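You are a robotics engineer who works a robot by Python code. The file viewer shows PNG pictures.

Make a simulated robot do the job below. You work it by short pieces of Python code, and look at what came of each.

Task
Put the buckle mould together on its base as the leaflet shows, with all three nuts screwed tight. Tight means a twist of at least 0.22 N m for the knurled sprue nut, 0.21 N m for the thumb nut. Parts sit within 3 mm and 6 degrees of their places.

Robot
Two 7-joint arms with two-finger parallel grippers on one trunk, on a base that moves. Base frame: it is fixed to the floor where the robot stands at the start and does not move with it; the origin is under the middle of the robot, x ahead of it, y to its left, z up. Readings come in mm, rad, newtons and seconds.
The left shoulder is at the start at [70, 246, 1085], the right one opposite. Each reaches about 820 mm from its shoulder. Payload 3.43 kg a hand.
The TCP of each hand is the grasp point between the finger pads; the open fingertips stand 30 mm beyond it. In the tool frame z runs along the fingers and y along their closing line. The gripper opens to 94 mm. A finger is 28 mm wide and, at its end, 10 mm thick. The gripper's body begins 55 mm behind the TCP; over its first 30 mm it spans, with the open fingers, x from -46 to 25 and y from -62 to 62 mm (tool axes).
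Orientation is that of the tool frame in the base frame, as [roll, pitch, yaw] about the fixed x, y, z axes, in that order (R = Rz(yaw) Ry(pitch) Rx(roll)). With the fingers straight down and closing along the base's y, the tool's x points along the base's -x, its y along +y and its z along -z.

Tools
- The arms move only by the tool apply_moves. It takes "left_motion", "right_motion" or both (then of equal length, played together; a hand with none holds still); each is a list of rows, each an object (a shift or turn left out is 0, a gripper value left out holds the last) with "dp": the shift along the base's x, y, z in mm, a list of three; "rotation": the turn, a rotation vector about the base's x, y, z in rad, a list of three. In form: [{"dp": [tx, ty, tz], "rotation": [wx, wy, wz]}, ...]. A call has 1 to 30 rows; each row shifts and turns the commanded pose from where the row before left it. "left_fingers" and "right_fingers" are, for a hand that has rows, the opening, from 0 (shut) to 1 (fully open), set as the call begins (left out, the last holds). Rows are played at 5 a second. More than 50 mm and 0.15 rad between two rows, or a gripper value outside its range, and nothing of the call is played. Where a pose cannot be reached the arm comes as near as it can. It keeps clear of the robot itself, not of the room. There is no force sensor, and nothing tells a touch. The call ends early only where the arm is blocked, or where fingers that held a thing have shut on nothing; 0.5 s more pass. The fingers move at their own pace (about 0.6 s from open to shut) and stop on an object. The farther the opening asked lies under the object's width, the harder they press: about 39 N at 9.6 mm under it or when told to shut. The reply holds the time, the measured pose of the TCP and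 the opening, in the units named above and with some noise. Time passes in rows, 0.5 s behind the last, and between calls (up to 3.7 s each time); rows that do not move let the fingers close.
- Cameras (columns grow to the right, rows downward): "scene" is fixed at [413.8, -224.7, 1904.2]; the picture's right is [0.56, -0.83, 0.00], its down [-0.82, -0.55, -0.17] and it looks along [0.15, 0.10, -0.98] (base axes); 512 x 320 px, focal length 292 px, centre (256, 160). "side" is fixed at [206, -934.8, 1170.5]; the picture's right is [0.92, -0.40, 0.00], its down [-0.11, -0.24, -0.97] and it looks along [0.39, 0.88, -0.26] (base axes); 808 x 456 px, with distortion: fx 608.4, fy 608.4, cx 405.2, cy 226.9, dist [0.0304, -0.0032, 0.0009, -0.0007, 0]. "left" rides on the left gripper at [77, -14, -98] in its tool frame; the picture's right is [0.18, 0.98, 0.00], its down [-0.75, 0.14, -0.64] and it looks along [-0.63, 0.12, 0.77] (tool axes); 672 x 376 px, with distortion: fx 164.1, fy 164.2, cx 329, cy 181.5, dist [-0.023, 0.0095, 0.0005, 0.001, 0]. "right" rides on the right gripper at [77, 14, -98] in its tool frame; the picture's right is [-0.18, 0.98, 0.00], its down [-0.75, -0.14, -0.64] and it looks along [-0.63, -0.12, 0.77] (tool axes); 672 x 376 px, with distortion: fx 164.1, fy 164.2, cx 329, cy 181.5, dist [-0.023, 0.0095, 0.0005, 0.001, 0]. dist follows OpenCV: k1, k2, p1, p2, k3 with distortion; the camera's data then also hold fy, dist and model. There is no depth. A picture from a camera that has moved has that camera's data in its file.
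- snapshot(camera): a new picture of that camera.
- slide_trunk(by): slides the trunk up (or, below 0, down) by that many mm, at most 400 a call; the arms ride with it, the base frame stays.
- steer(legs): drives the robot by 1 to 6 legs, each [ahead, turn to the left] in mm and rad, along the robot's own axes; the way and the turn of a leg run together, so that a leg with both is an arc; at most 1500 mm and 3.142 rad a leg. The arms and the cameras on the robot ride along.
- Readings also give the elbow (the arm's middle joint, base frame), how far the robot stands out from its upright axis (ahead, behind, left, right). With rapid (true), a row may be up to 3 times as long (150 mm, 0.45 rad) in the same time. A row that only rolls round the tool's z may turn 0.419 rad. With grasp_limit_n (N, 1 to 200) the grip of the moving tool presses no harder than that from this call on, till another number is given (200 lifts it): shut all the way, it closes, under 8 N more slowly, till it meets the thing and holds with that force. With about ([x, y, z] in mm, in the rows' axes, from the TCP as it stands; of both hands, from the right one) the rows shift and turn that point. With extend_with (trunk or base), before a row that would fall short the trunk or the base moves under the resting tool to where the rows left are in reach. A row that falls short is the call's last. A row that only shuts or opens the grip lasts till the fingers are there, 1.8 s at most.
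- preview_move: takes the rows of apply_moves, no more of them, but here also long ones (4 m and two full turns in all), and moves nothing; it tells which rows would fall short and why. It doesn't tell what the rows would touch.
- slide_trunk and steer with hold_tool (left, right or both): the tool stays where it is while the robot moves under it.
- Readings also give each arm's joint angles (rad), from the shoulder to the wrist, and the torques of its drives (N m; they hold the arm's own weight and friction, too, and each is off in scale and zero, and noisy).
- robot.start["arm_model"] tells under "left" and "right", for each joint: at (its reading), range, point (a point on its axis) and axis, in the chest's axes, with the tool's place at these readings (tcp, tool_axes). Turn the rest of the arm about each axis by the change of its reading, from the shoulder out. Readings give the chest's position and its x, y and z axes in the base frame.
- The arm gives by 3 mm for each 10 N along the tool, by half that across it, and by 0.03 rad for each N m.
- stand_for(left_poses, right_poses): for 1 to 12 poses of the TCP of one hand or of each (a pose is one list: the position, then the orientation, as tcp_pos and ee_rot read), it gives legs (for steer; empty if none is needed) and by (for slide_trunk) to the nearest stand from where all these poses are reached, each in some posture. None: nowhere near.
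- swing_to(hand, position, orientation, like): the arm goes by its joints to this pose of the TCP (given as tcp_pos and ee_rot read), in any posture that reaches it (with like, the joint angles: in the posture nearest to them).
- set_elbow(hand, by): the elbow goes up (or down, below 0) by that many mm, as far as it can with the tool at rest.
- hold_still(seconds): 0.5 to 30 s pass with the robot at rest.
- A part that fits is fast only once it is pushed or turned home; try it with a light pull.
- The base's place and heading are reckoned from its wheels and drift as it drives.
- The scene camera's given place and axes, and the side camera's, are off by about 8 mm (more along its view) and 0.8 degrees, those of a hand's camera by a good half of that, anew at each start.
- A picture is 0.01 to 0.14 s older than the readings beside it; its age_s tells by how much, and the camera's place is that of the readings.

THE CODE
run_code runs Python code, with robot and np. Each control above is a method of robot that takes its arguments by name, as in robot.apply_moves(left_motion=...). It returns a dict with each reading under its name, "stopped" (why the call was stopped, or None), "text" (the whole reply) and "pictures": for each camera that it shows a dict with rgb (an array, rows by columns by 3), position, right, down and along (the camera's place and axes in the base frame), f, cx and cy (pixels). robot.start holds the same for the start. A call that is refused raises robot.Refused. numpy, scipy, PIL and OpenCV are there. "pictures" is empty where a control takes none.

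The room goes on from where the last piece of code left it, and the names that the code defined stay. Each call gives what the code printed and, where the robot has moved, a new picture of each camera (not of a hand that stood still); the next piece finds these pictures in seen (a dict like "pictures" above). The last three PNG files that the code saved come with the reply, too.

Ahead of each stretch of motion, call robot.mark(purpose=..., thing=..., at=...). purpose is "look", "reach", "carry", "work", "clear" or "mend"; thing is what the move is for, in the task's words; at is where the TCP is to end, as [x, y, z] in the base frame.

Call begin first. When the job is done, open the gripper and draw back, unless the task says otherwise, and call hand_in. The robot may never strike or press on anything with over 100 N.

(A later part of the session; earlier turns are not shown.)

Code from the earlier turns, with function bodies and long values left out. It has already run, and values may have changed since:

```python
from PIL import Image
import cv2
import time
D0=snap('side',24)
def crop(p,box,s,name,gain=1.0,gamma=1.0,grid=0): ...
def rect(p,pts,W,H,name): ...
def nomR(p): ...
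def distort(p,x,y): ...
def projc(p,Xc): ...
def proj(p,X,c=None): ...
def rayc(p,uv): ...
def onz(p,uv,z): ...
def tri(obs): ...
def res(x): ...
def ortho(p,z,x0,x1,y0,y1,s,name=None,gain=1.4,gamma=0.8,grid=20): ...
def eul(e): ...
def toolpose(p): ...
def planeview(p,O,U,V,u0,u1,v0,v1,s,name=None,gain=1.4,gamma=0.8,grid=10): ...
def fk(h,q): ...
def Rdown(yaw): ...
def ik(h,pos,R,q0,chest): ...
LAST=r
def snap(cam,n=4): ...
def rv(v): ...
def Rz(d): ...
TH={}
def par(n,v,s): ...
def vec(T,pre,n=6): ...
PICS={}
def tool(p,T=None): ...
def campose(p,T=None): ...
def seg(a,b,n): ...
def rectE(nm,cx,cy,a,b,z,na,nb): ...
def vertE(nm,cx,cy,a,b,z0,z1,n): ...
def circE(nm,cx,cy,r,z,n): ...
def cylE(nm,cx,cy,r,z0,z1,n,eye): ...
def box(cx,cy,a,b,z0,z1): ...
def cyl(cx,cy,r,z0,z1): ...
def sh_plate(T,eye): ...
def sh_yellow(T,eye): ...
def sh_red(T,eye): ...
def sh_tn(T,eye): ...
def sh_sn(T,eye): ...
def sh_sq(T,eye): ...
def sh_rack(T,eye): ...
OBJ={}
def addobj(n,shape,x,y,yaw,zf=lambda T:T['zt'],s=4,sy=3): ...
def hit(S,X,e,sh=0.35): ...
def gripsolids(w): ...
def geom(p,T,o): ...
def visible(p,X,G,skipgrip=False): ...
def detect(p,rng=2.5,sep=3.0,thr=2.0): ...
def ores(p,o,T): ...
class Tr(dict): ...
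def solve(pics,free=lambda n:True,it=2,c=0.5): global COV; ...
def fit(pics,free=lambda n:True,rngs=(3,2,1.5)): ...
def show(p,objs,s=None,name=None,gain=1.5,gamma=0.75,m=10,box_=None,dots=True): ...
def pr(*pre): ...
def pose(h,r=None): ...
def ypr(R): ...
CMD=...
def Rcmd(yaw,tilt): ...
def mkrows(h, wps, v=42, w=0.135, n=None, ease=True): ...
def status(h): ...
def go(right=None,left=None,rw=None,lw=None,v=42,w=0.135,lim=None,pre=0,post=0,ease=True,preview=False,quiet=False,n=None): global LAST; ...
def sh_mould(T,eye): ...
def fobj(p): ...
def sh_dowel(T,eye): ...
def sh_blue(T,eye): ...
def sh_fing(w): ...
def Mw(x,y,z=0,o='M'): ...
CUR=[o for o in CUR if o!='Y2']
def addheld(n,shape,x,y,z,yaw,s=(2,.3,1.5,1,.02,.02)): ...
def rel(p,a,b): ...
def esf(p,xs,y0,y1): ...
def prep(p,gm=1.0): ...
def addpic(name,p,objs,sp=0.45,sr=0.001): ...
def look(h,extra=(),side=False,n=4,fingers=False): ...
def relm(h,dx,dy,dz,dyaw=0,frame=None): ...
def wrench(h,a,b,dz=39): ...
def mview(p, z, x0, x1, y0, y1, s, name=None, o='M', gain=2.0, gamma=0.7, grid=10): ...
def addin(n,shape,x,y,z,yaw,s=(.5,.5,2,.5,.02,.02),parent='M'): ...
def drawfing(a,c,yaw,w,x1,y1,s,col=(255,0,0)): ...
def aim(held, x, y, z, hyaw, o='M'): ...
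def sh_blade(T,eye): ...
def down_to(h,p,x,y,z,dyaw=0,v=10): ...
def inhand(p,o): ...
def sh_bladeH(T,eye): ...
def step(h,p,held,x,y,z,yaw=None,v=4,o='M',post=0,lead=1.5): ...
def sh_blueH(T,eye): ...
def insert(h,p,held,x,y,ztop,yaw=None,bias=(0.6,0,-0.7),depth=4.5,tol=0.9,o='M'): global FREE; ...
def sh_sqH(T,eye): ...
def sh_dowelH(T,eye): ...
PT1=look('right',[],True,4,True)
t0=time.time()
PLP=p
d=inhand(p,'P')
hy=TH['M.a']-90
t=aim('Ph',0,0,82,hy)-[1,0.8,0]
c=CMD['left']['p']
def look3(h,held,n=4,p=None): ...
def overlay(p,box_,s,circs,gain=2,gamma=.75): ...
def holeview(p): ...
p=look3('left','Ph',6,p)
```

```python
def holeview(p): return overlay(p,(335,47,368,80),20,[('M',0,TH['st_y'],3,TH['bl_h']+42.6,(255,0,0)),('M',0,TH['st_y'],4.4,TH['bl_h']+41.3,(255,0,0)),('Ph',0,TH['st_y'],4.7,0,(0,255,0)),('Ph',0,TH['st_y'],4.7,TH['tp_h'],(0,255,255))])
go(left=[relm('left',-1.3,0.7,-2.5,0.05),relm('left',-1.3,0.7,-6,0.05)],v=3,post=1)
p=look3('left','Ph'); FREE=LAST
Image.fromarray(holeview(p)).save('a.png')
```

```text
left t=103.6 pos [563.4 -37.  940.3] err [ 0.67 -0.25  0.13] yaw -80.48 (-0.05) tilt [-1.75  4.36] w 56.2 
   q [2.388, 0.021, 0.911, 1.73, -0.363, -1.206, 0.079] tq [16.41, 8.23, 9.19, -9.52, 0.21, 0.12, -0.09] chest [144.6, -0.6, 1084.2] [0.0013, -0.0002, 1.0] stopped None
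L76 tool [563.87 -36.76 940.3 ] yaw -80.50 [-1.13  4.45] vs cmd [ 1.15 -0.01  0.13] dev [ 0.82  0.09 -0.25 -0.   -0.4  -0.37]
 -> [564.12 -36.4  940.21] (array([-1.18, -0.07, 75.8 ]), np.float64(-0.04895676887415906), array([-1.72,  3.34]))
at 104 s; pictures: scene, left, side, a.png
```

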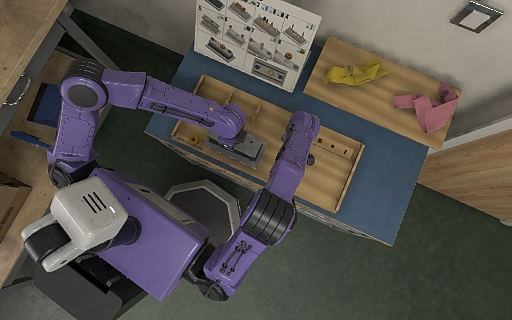

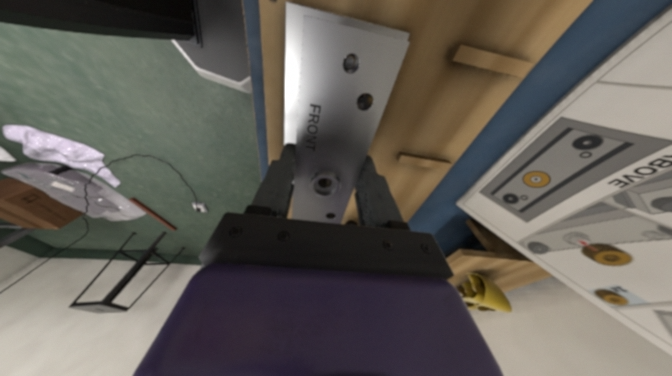

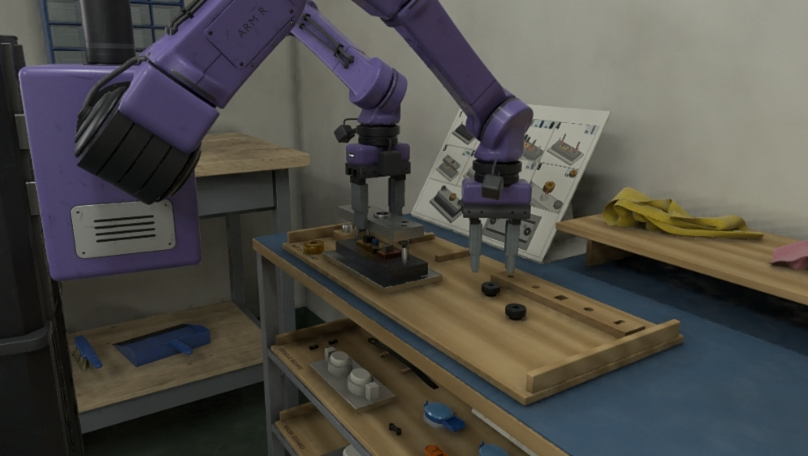

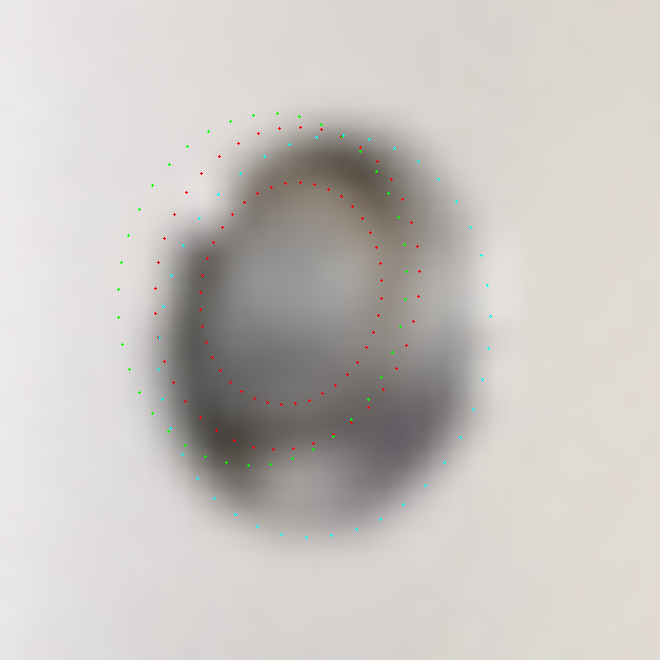

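```python
go(left=[relm('left',1.2,0,-0.8)],n=1,post=1)
p=look3('left','Ph',3); e=rel(p,'Ph','M'); a=holeview(p); FREE=LAST
if np.abs(e[0][:2]).max()<0.9:
    go(left=[relm('left',-0.8*e[0][0]+.1,-0.8*e[0][1],-0.5),relm('left',-0.8*e[0][0]+.1,-0.8*e[0][1],67.5-e[0][2])],v=2.2,ease=False); print(wrench('left',FREE,LAST,33))
    p=look3('left','Ph',3); a=np.hstack([a,holeview(p)])
Image.fromarray(a).save('a.png')
```

```text
left t=104.2 pos [564.6 -35.3 937.8] err [ 0.69  1.25 -1.57] yaw -80.53 (-0.10) tilt [-1.91  5.35] w 56.2 
   q [2.386, 0.019, 0.909, 1.726, -0.363, -1.206, 0.077] tq [16.44, 8.11, 9.27, -9.96, 0.23, 0.09, -0.12] chest [144.7, -0.5, 1084.2] [0.0013, -0.0002, 1.0] stopped None
L77 tool [564.48 -36.38 938.35] yaw -80.50 [-1.89  4.62] vs cmd [ 0.57  0.17 -1.02] dev [ 0.01 -0.87 -0.08 -0.43  0.05 -0.28]
 -> [564.89 -36.23 939.37] (array([-0.39, -0.06, 74.97]), np.float64(-0.042396379821526275), array([-2.48,  3.48]))
left t=105.3 pos [564.9 -35.9 933.2] err [0.59 0.54 1.3 ] yaw -80.42 (0.01) tilt [-3.56  3.04] w 56.2 
   q [2.375, 0.014, 0.901, 1.73, -0.377, -1.187, 0.075] tq [16.55, 8.1, 9.32, -9.9, 0.22, 0.12, -0.12] chest [144.6, -0.5, 1084.2] [0.0013, -0.0001, 1.0] stopped None
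[ 0.2  -0.    0.    0.03  0.07 -0.  ]
L78 tool [564.79 -36.18 932.34] yaw -80.42 [-2.47  3.57] vs cmd [0.48 0.26 0.43] dev [ 0.3  -0.41 -0.19 -0.2  -0.12  0.02]
 -> [564.93 -36.13 932.55] (array([-0.3 ,  0.  , 68.14]), np.float64(-0.05134234740154968), array([-3.32,  2.42]))
at 105 s; pictures: scene, left, side, a.png
```

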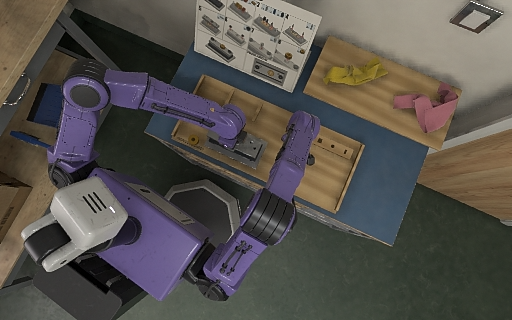

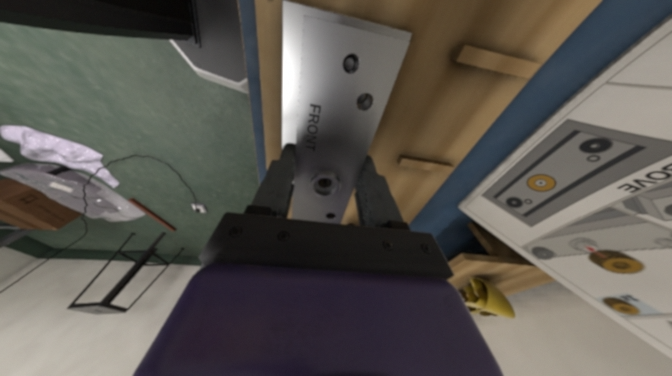

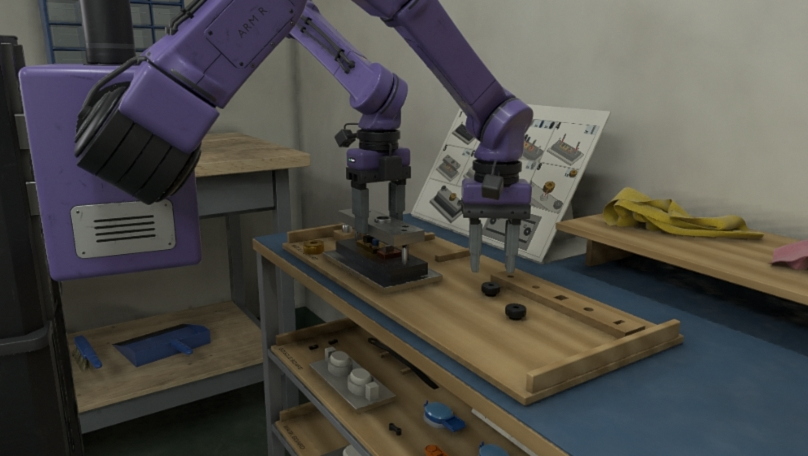

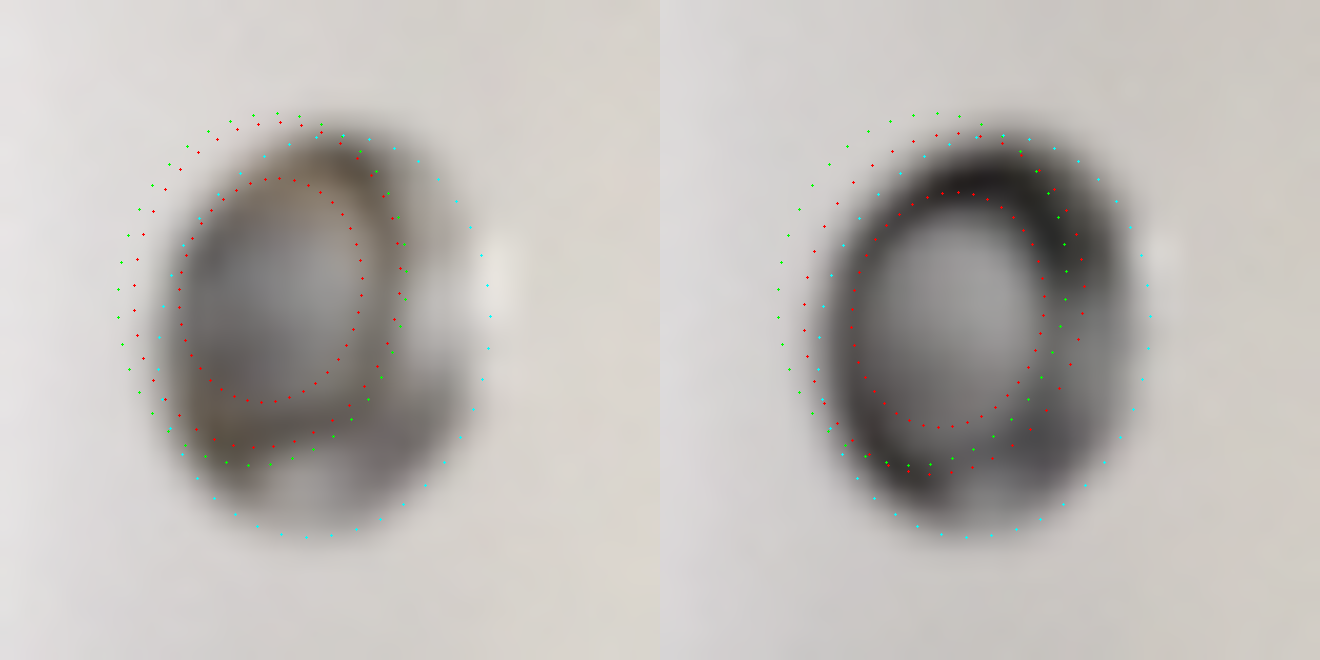

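```python
e=rel(p,'Ph','M')
for zt_,dx in ((58,0.25),(45,0),(37,0)):
    go(left=[relm('left',dx,0,zt_-e[0][2])],v=4.5,ease=False); W_=wrench('left',FREE,LAST,33); print('wrench',W_)
    p=look3('left','Ph',3); e=rel(p,'Ph','M')
    if e[0][2]>zt_+1.5: break
show(p,[],name='a.png',box_=(240,10,420,220),gain=1.7); show(p['side'],[],name='b.png',box_=(320,185,450,290),gain=2,s=10)
```

```text
left t=106.2 pos [564.2 -36.2 922.7] err [-0.36  0.19  0.93] yaw -80.53 (-0.10) tilt [-1.58  3.38] w 56.2 
   q [2.361, 0.002, 0.89, 1.731, -0.393, -1.161, 0.072] tq [17.18, 8.69, 9.28, -9.01, 0.23, 0.11, -0.07] chest [144.7, -0.6, 1084.2] [0.0014, -0.0002, 1.0] stopped None
wrench [ 2.47 -2.11 -0.49  0.42  0.53 -0.05]
L79 tool [565.05 -36.95 922.49] yaw -80.48 [-1.01  4.39] vs cmd [ 0.49 -0.55  0.73] dev [ 0.42 -0.38 -0.23 -0.2  -0.16 -0.06]
 -> [565.24 -36.91 922.87] (array([-0.15, -0.77, 58.46]), np.float64(-0.10364536733018188), array([-2.04,  2.99]))
left t=107.2 pos [565.7 -36.7 908.9] err [ 1.14 -0.31  0.59] yaw -80.54 (-0.10) tilt [-3.88  5.02] w 56.2 
   q [2.342, -0.012, 0.874, 1.731, -0.417, -1.126, 0.066] tq [17.1, 8.23, 9.23, -9.12, 0.26, 0.04, -0.09] chest [144.8, -0.6, 1084.2] [0.0014, -0.0002, 1.0] stopped None
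wrench [ 2.13 -1.62 -0.45  0.25  0.39 -0.03]
L80 tool [565.17 -37.06 908.79] yaw -80.46 [-2.37  4.29] vs cmd [ 0.62 -0.67  0.48] dev [-0.33 -0.33 -0.25  0.09  0.    0.66]
 -> [565.28 -37.02 909.22] (array([-0.13, -0.94, 44.81]), np.float64(-0.10172456956408871), array([-3.7 ,  3.35]))
left t=108.0 pos [564.8 -36.3 903.8] err [0.24 0.09 3.3 ] yaw -80.42 (0.01) tilt [-3.22  1.07] w 56.2 
   q [2.332, -0.019, 0.866, 1.73, -0.428, -1.112, 0.065] tq [13.97, 7.25, 8.35, -7.27, 0.35, 0.38, -0.13] chest [144.3, 0.2, 1085.7] [0.0005, 0.0001, 1.0] stopped None
wrench [ 2.69 -0.96  7.56  0.52  0.5   0.01]
L81 tool [565.7  -36.78 903.45] yaw -80.40 [-1.1   0.68] vs cmd [ 1.15 -0.39  2.95] dev [ 0.69 -0.82 -0.61 -0.   -0.04 -0.01]
 -> [565.76 -36.75 904.07] (array([ 0.52, -0.75, 39.66]), np.float64(-0.06733734292014254), array([-3.53, -0.72]))
at 108 s; pictures: scene, left, side, a.png, b.png
```

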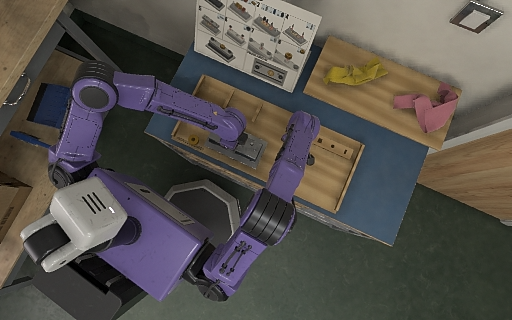

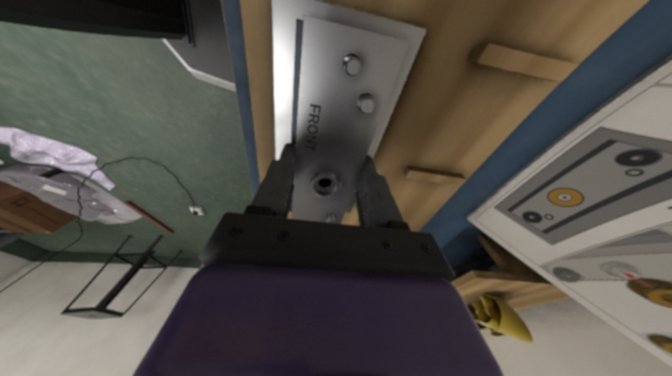

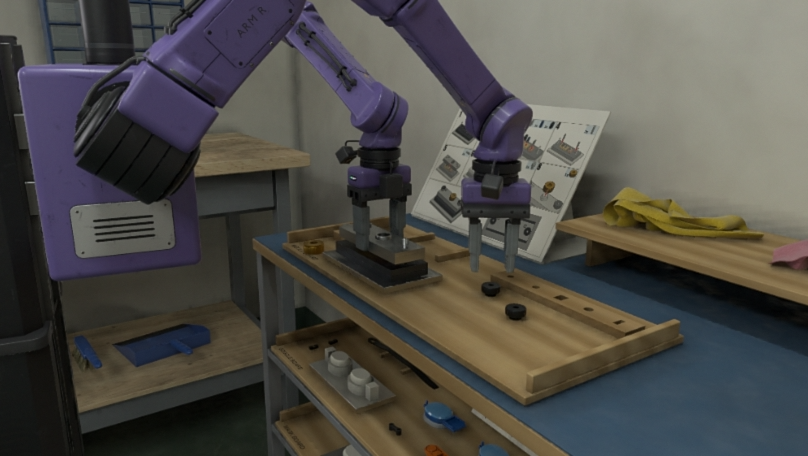

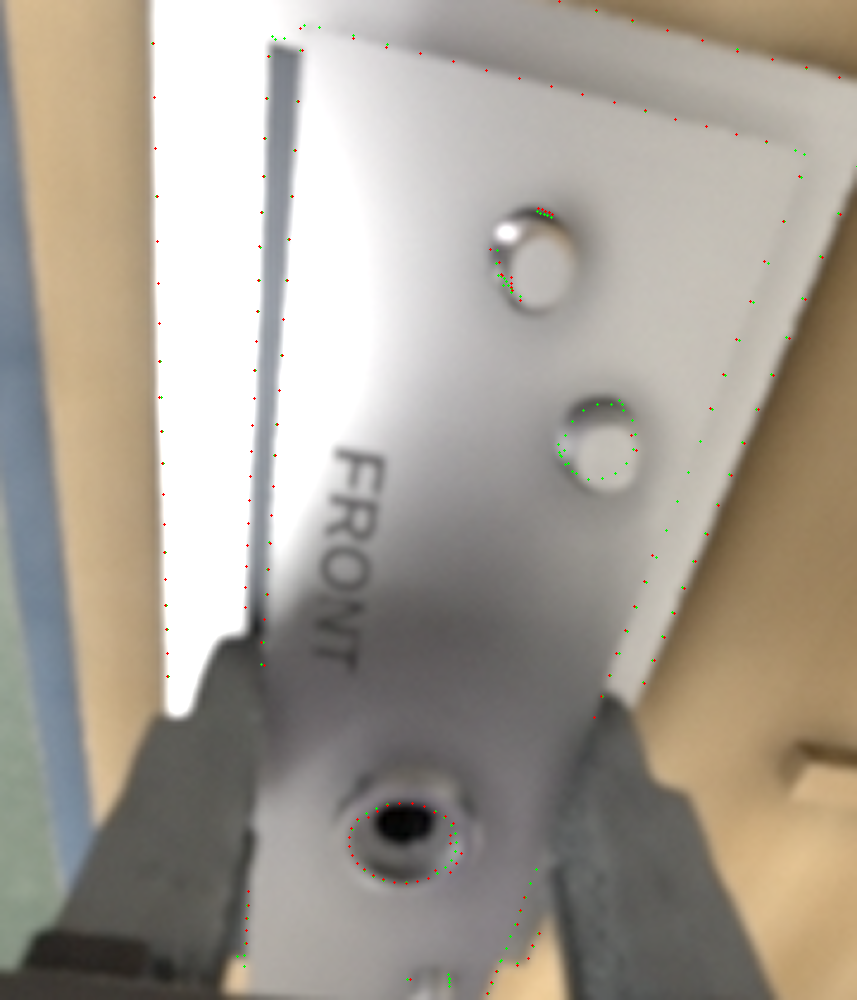

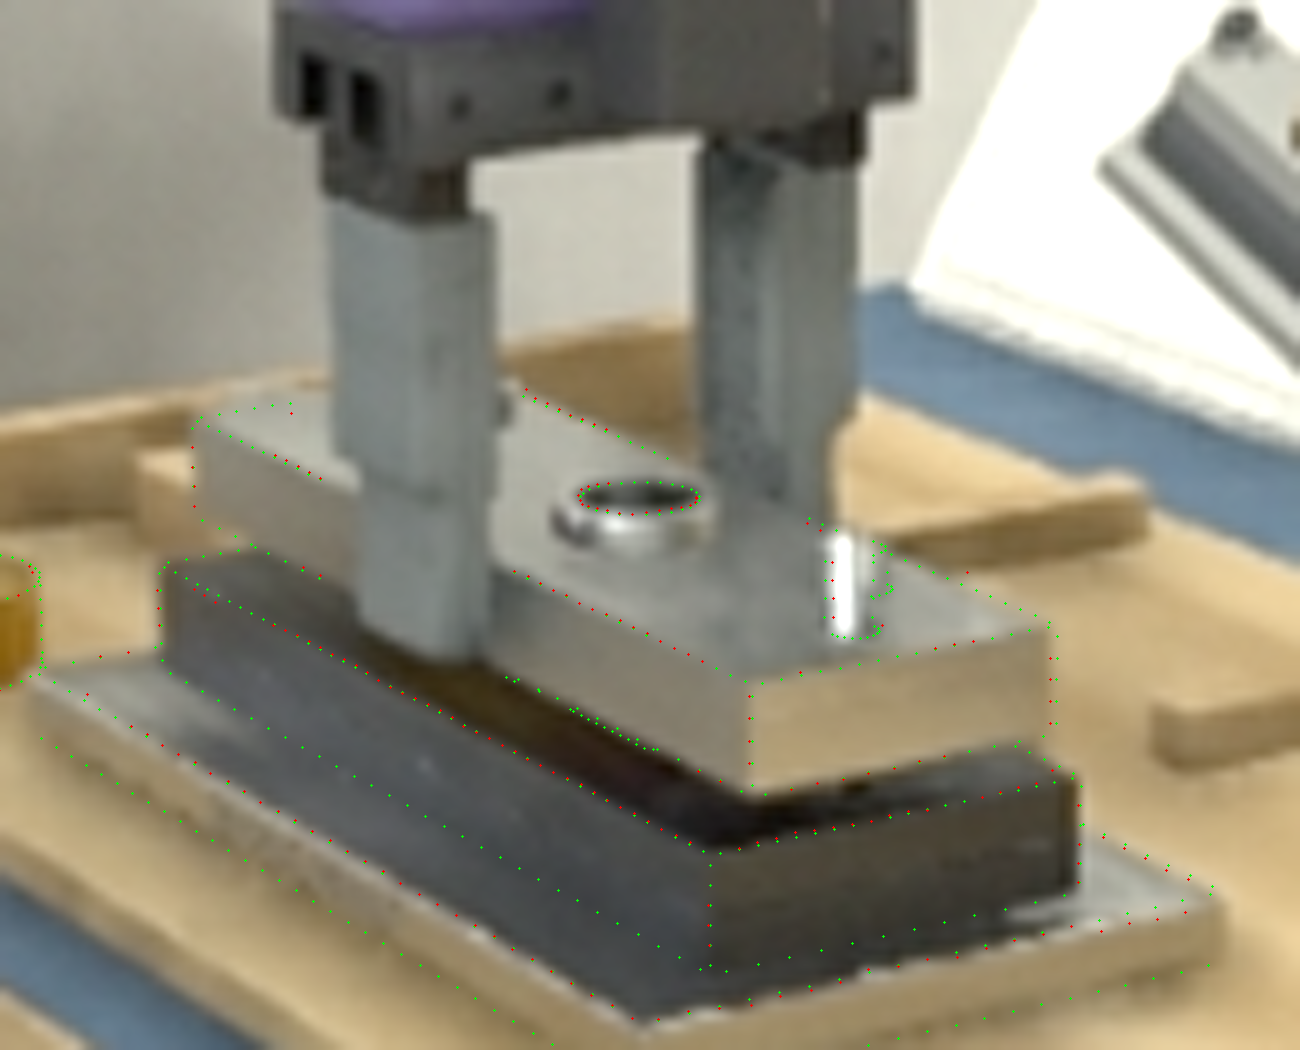

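```python
robot.mark(purpose='clear',thing='top plate',at=[575,255,965])
c=CMD['left']['p']; hy=CMD['left']['yaw']
go(left=[(c[0],c[1],c[2]+2.5,hy)],n=1,lw=70,quiet=True)
go(left=[(c[0],c[1],930,hy),(567,-15,958,-73),(572,130,968,-28),(575,255,965,9.5)])
addin('Pm',sh_plate,0.3,-0.5,39.5,0,s=(.7,.7,1,.3,.003,.003))
CUR=['M','Pm','T1','T2','SN','K','D1m','D2m']
p=look('left',[],True,6,True); PLW=p
robot.mark(purpose='reach',thing='first thumb nut',at=[TH['T1.x'],TH['T1.y'],870])
down_to('right',PT1,TH['T1.x']-.4,TH['T1.y']-1.2,868.3)
q=look('right',[],True,6,True); PT1b=q
fit([p,q,p['side'],q['side']],lambda n:n.startswith(('Pm','p_'+p['name'],'p_'+q['name'])),(2,1.5)); pr('Pm'); print(inhand(q,'T1'))
show(p,['Pm','M'],name='a.png'); show(q,['T1'],name='b.png',m=25,gain=2.5); crop(D0,(475,275,535,325),18,'c.png',3,0.7)
```

```text
left t=112.6 pos [575.3 254.8 964.6] err [ 0.3 -0.2 -0.4] yaw 9.20 (-0.30) tilt [-1.41 -1.24] w 70.1 
   q [2.885, 0.354, 0.143, 2.082, -0.206, -1.051, 0.813] tq [9.03, -2.01, 5.23, -7.08, 0.27, 0.11, -0.07] chest [144.1, 0.1, 1085.3] [0.0002, -0.0001, 1.0] stopped None
L82 tool [575.52 254.57 965.  ] yaw 9.22 [-2.   -1.28] vs cmd [ 0.52 -0.43  0.  ] dev [ 0.18 -0.02  0.21 -0.16 -0.32  0.37]
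right t=114.2 pos [ 675.8 -209.   870.7] err [-0.52 -0.08  0.15] yaw 64.84 (-0.16) tilt [0.2  2.77] w 40.7 
   q [2.417, 0.035, 0.129, 1.669, 0.073, -0.892, -0.705] tq [11.71, 1.07, 1.59, -5.34, -0.01, 0.04, -0.03] chest [144.0, 0.2, 1085.3] [0.0001, 0.0001, 1.0] stopped None
R83 tool [ 676.17 -208.38  870.03] yaw 64.95 [0.48 1.68] vs cmd [-0.15  0.54 -0.52] dev [ 0.01  0.9  -0.21  1.7  -1.27  1.62]
Pm.x=0.91; Pm.y=0.57; Pm.z=39.56; Pm.a=-0.01; Pm.r=1.31; Pm.p=0.00
(array([ -0.86,  -0.81, -38.82]), np.float64(-64.90859277757102), array([-0., -0.]))
at 114 s; pictures: scene, right, left, side, a.png, b.png, c.png
```

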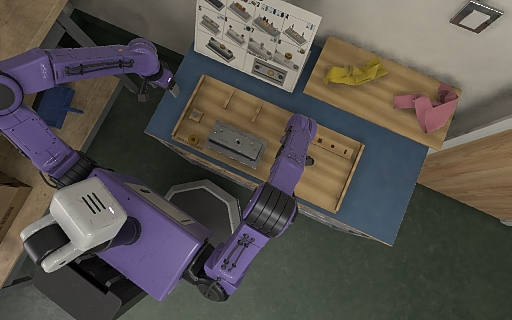

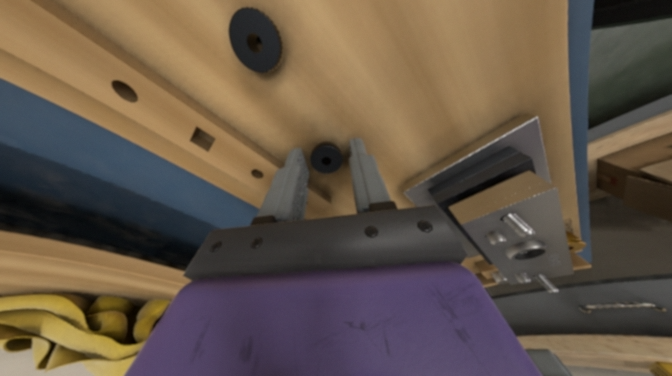

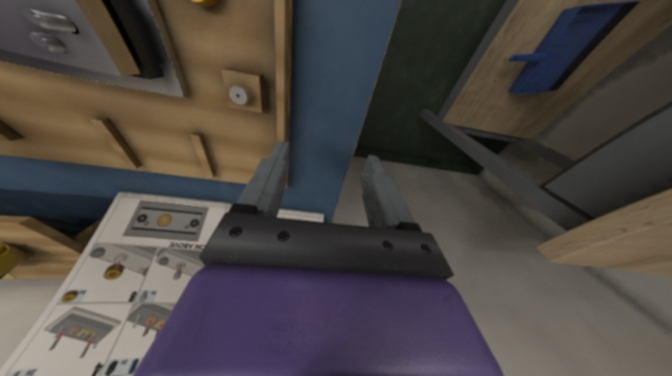

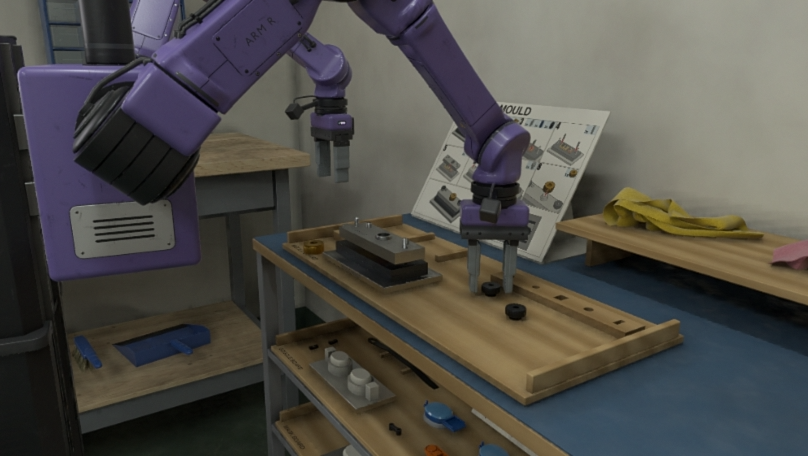

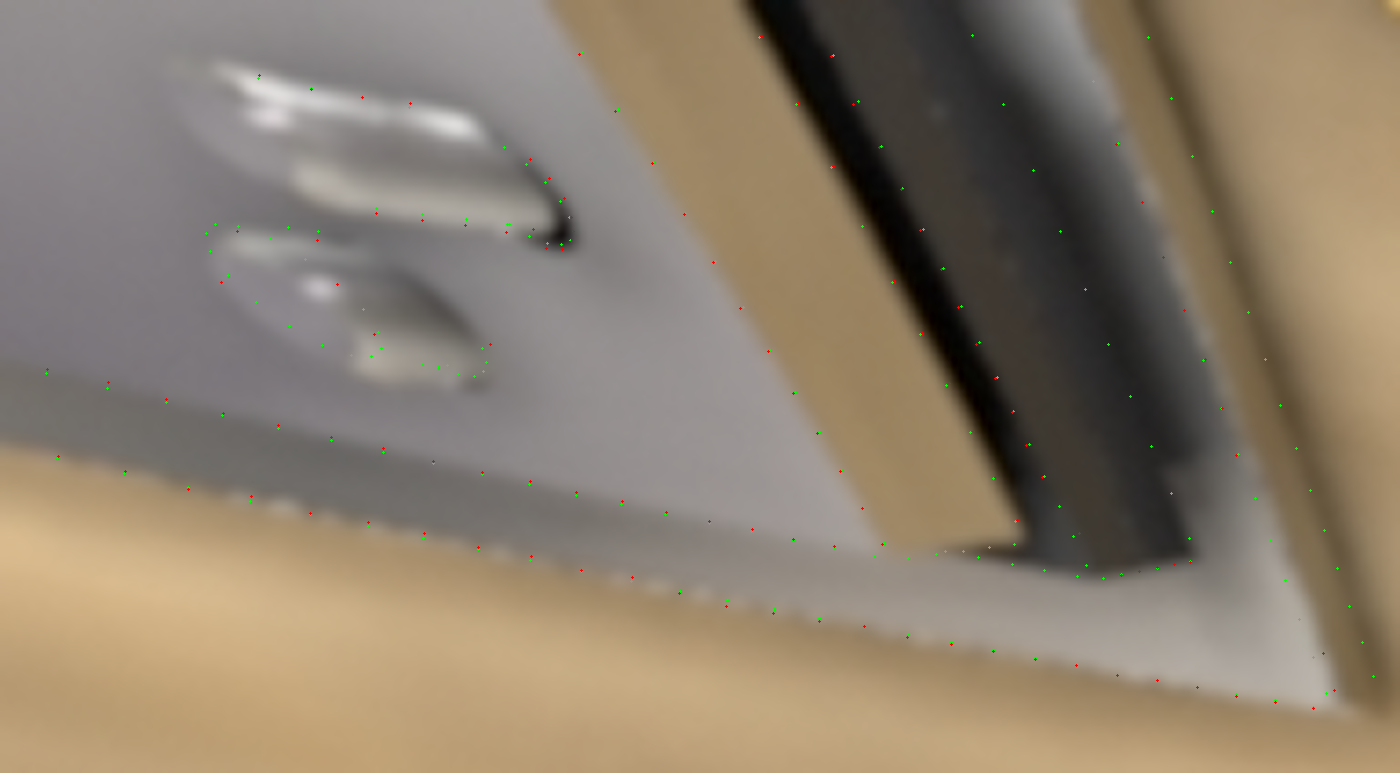

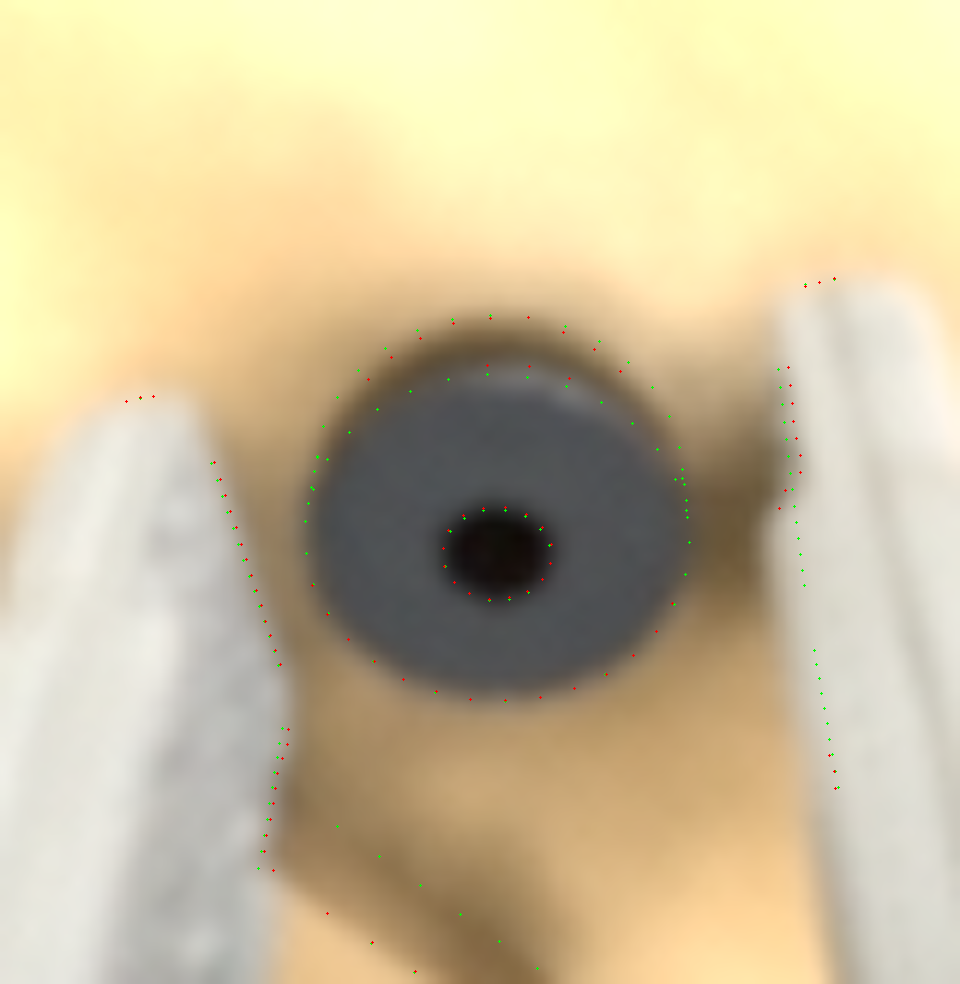

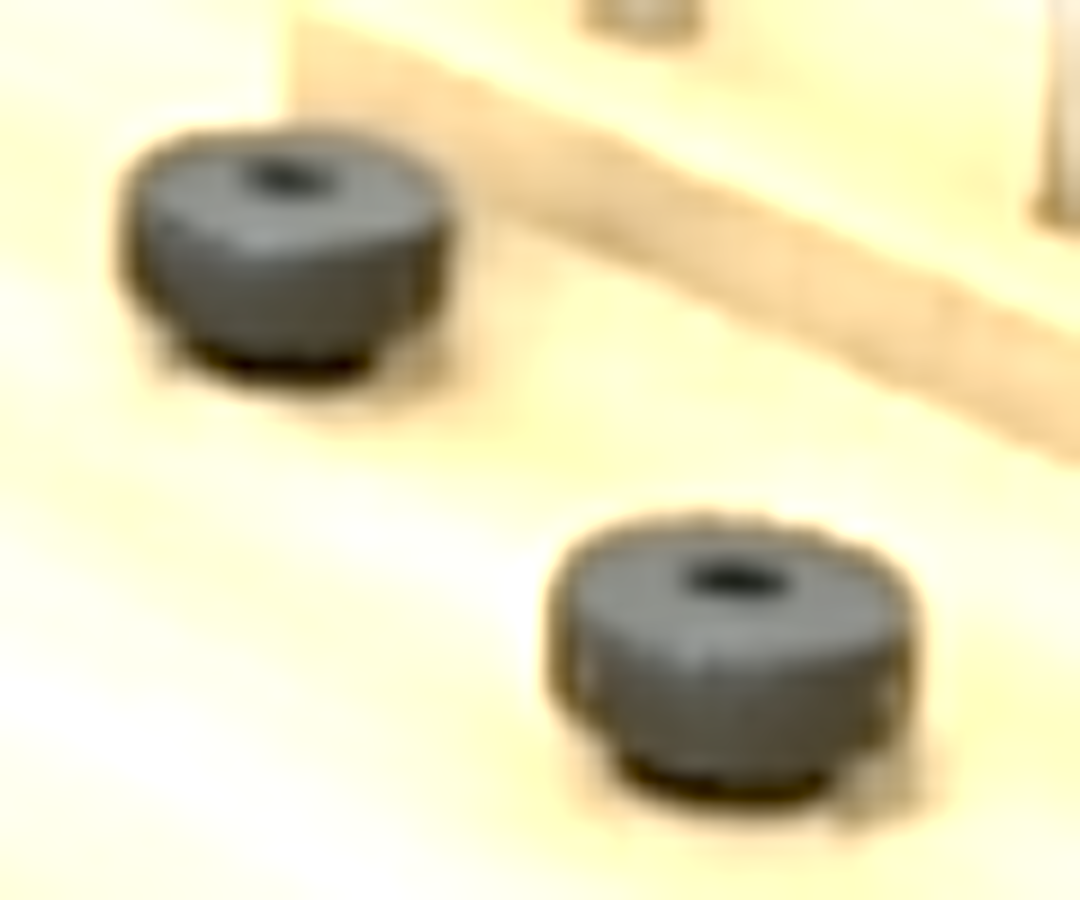

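```python
go(right=[relm('right',-0.8,-0.7,0,frame=65)],n=1)
p=look('right',[],False,3); print(inhand(p,'T1'))
go(right=[],rw=0,n=2,lim=16)
p=look('right',[],False,4); d=inhand(p,'T1'); print(d)
CUR.remove('T1'); p['objs'].remove('T1')
addheld('T1h',sh_tn,d[0][0],0,d[0][2],0,s=(.6,.3,.3,.01,.002,.004)); p['objs'].append('T1h'); fit([p],lambda n:n.startswith('T1h'),(2,1.5)); pr('T1h')
hy=205; t=aim('T1h',0,-77.07,82,hy)-[0.6,0.3,0]; c=CMD['right']['p']; print(t)
W=[(c[0],c[1],893,68),(660,-195,945,100),(600,-130,968,175),(t[0],t[1],960,hy),(*t,hy)]
go(right=W,preview=True)
print(robot.preview_move(right_motion=[dict(dp=[0,0,0.1],rotation=[0,0,-0.41])]*3)['text'])
```

```text
right t=114.7 pos [ 676.  -209.9  869.8] err [-0.61  0.04 -0.75] yaw 64.84 (-0.16) tilt [0.2  2.77] w 40.7 
   q [2.416, 0.037, 0.127, 1.665, 0.072, -0.892, -0.705] tq [11.19, 1.01, 1.47, -5.32, 0.0, -0.09, -0.05] chest [144.0, 0.2, 1085.3] [0.0002, 0.0001, 1.0] stopped None
R84 tool [ 676.84 -209.04  869.95] yaw 64.91 [-0.35  2.59] vs cmd [ 0.23  0.9  -0.61] dev [ 0.38 -0.22  0.12  0.91 -0.69  0.64]
(array([ -0.48,   0.03, -38.72]), np.float64(-64.91096879941712), array([-0., -0.]))
right t=115.9 pos [ 676.2 -210.1  869.5] err [-0.41 -0.16 -1.05] yaw 64.84 (-0.16) tilt [1.05 4.58] w 27.5 
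   q [2.414, 0.037, 0.127, 1.663, 0.073, -0.894, -0.705] tq [12.31, 0.66, 1.96, -5.98, 0.08, -0.09, 0.04] chest [144.0, 0.2, 1085.3] [0.0002, 0.0, 1.0] stopped None
R85 tool [ 677.07 -209.22  869.55] yaw 64.92 [-0.46  3.65] vs cmd [ 0.46  0.72 -1.01] dev [ 0.41 -0.25  0.04  0.42 -0.98  0.72]
(array([ -0.39,   0.28, -38.32]), np.float64(-64.91964348943816), array([-0., -0.]))
T1h.x=-0.34; T1h.y=-0.06; T1h.z=-38.38; T1h.a=-0.00; T1h.r=0.00; T1h.p=-0.34
[ 576.87 -112.23  951.6 ]
20 every row is in reach
every row is in reach
at 116 s; pictures: scene, right, side
```

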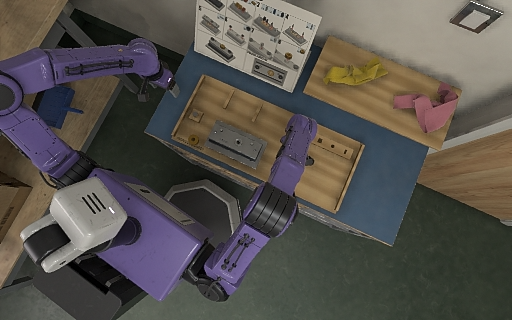

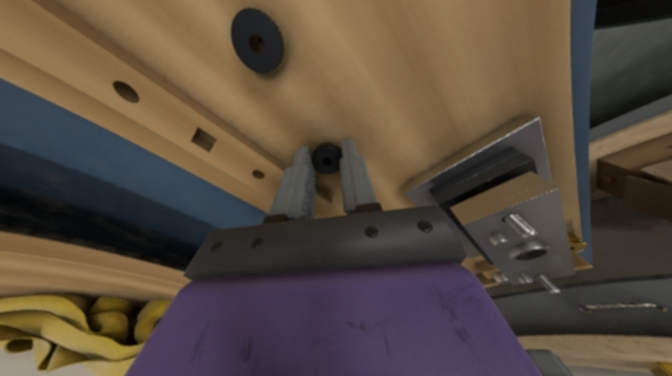

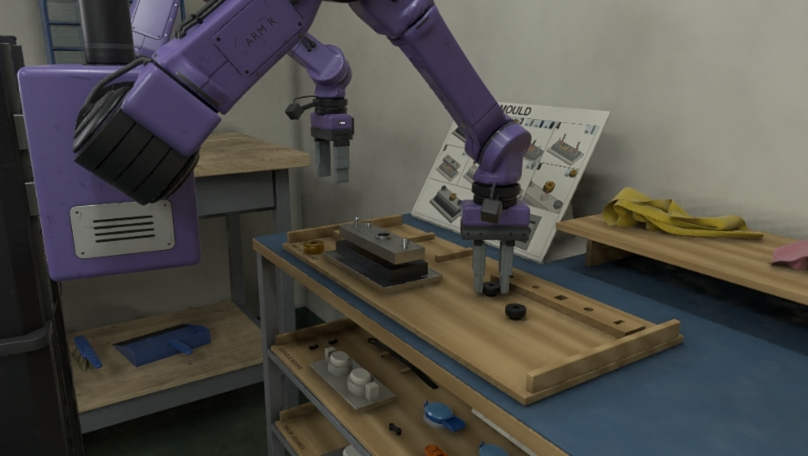

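```python
robot.mark(purpose='carry',thing='first thumb nut',at=[t[0],t[1],943])
go(right=W,post=1)
print([l for l in LAST['text'].split('\n') if 'allow' in l])
p=look('right',['T1h'],True,6)
fit([p,p['side'],PLW,PT1b,PT1b['side']],lambda n:n.startswith(('Pm','p_'+p['name'],'p_'+PLW['name'],'p_'+PT1b['name'])),(2,1.5)); pr('Pm'); print(rel(p,'T1h','M'))
show(p,['Pm','M'],name='a.png'); show(p['side'],[],name='b.png',box_=(370,205,440,275),gain=2.2,s=14)
```

```text
right t=120.5 pos [ 577.1 -111.   951.4] err [ 0.23  1.23 -0.2 ] yaw -154.90 (0.10) tilt [1.92 2.01] w 27.2 
   q [2.501, 0.442, 0.737, 1.988, -0.499, -1.248, -2.244] tq [9.3, 0.27, 8.65, -4.86, 0.01, -0.09, -0.04] chest [144.0, 0.2, 1085.3] [0.0001, 0.0, 1.0] stopped None
["right joints allow a turn about the tool's z of: [3.316, -1.92]"]
R86 tool [ 577.86 -110.99  951.6 ] yaw -154.95 [1.23 3.19] vs cmd [ 0.99  1.24 -0.  ] dev [ 0.41  0.03  0.16  0.18  0.99 -0.37]
Pm.x=0.78; Pm.y=0.57; Pm.z=39.63; Pm.a=0.02; Pm.r=-0.43; Pm.p=-2.18
(array([  0.34, -76.11,  82.02]), np.float64(-164.46192146394782), array([1.54, 3.08]))
at 120 s; pictures: scene, right, side, a.png, b.png
```

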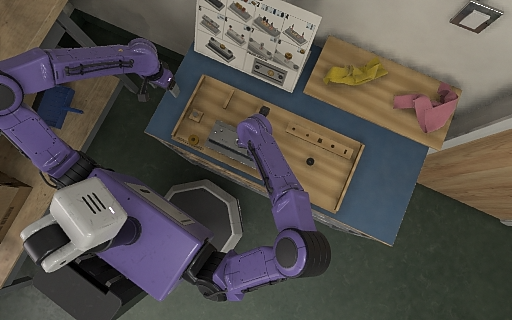

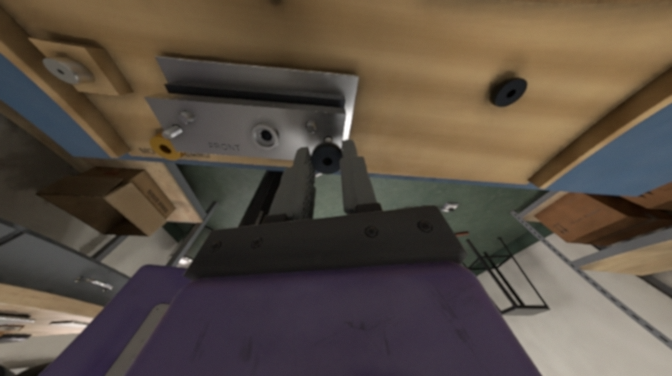

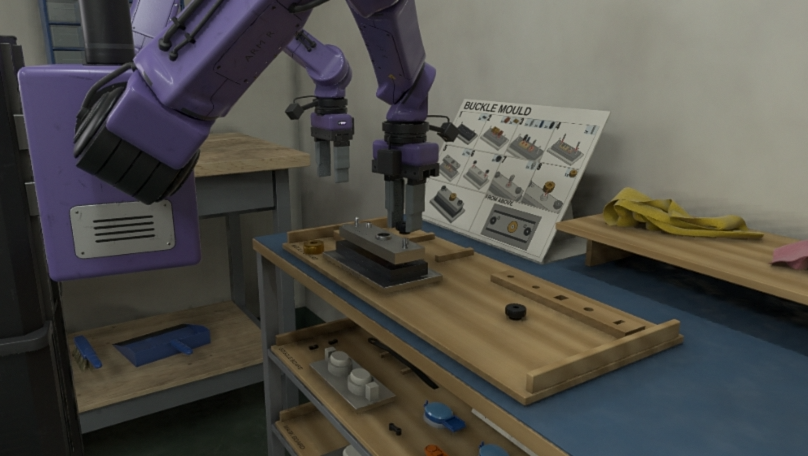

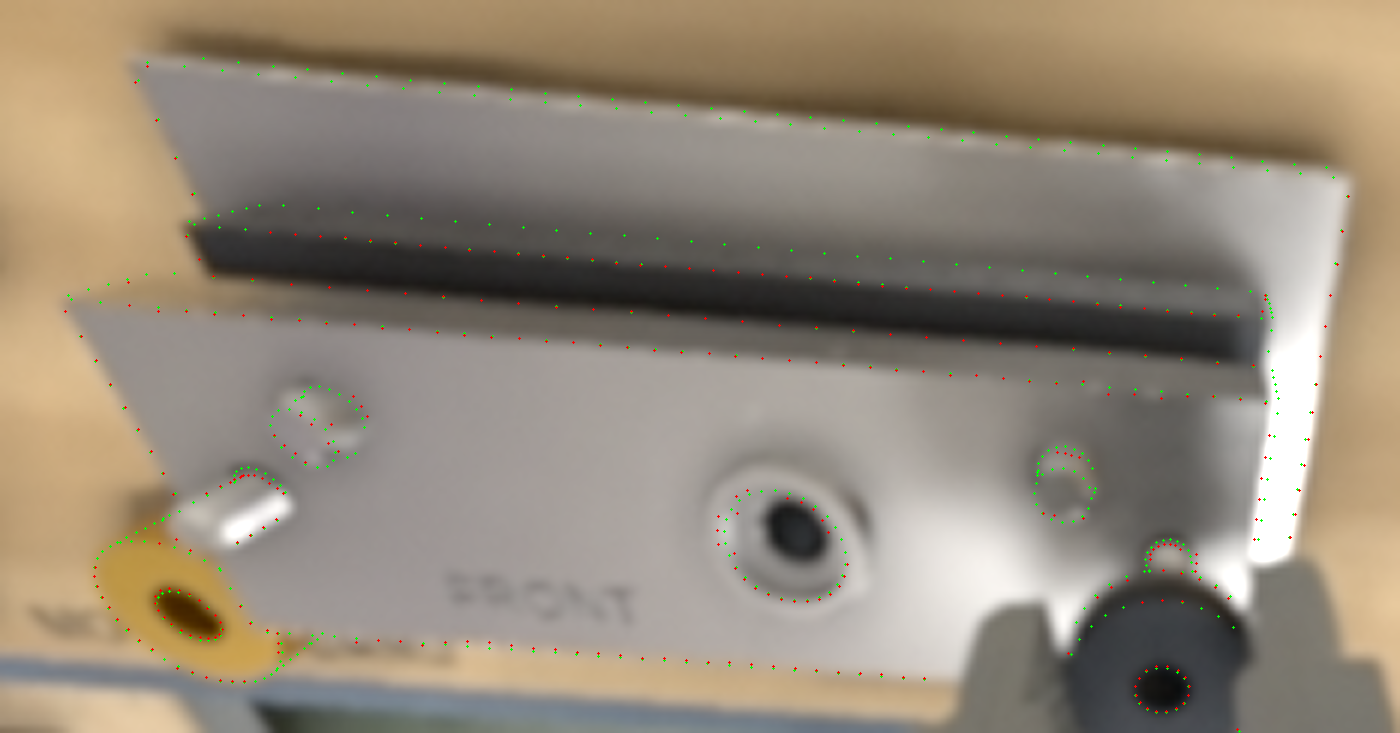

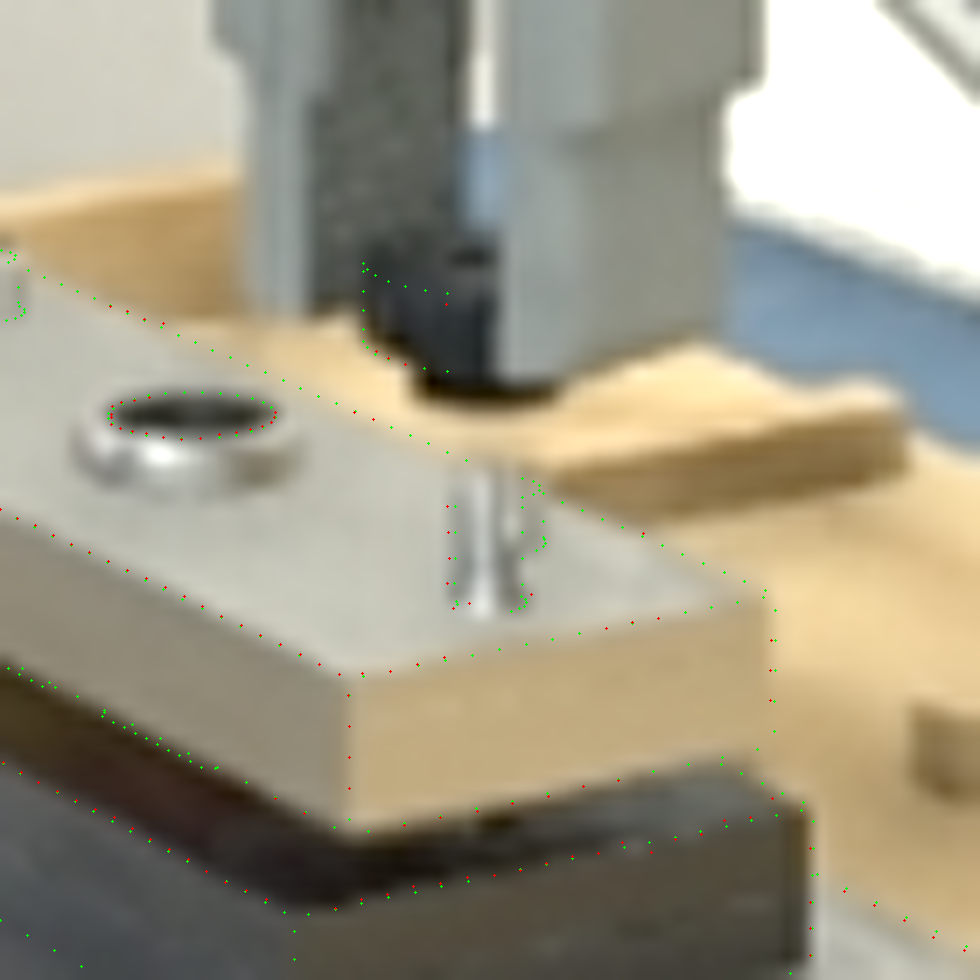

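```python
p,e,ok=insert('right',p,'T1h',0,-77.07,74.1,bias=(0,-0.3,-0.3),depth=4.5); print(ok)
print(robot.preview_move(right_motion=[dict(dp=[0,0,-0.1],rotation=[0,0,-0.4])]*16)['text'])
d=snap('side',4); crop(d,(370,205,440,275),14,'b.png',2.2,.75)
```

```text
right t=121.2 pos [ 577.3 -112.5  944.8] err [ 0.65  0.44 -0.78] yaw -155.02 (-0.02) tilt [1.08 3.81] w 27.2 
   q [2.491, 0.438, 0.731, 1.993, -0.518, -1.229, -2.244] tq [9.1, -0.06, 8.22, -4.98, -0.02, 0.14, -0.04] chest [144.2, 0.2, 1085.3] [0.0003, 0.0001, 1.0] stopped None
R87 tool [ 577.4  -111.58  944.83] yaw -154.99 [1.28 3.42] vs cmd [ 0.75  1.36 -0.75] dev [-0.31  0.33 -0.12  0.3   0.81 -0.4 ]
(array([ -0.14, -76.65,  75.22]), np.float64(-164.5095076907261), array([1.74, 3.49]))
right t=122.4 pos [ 576.6 -113.3  940. ] err [-0.25  0.03  0.04] yaw -155.02 (-0.02) tilt [3.74 2.85] w 27.2 
   q [2.482, 0.438, 0.724, 1.998, -0.532, -1.215, -2.244] tq [9.22, 0.07, 7.73, -4.39, -0.07, -0.07, -0.02] chest [144.1, 0.2, 1085.3] [0.0002, 0.0001, 1.0] stopped None
wrench [ 1.41  1.46  0.29 -0.08  0.23  0.02]
R88 tool [ 577.57 -112.59  939.93] yaw -155.01 [2.99 2.54] vs cmd [ 0.72  0.74 -0.02] dev [ 0.74  0.12  0.25 -0.63  0.22  0.13]
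(array([ -0.1 , -77.61,  70.33]), np.float64(-164.53420217149923), array([3.28, 2.34]))
True
right hand would fall short: row 16 (row 16: the arm would meet the robot's body; short by 0.0 mm and 0.175 rad; another posture of the arm reaches the last pose; with extend_with the robot looks for a place from which the rows are in reach)
at 122 s; pictures: scene, right, side, b.png
```

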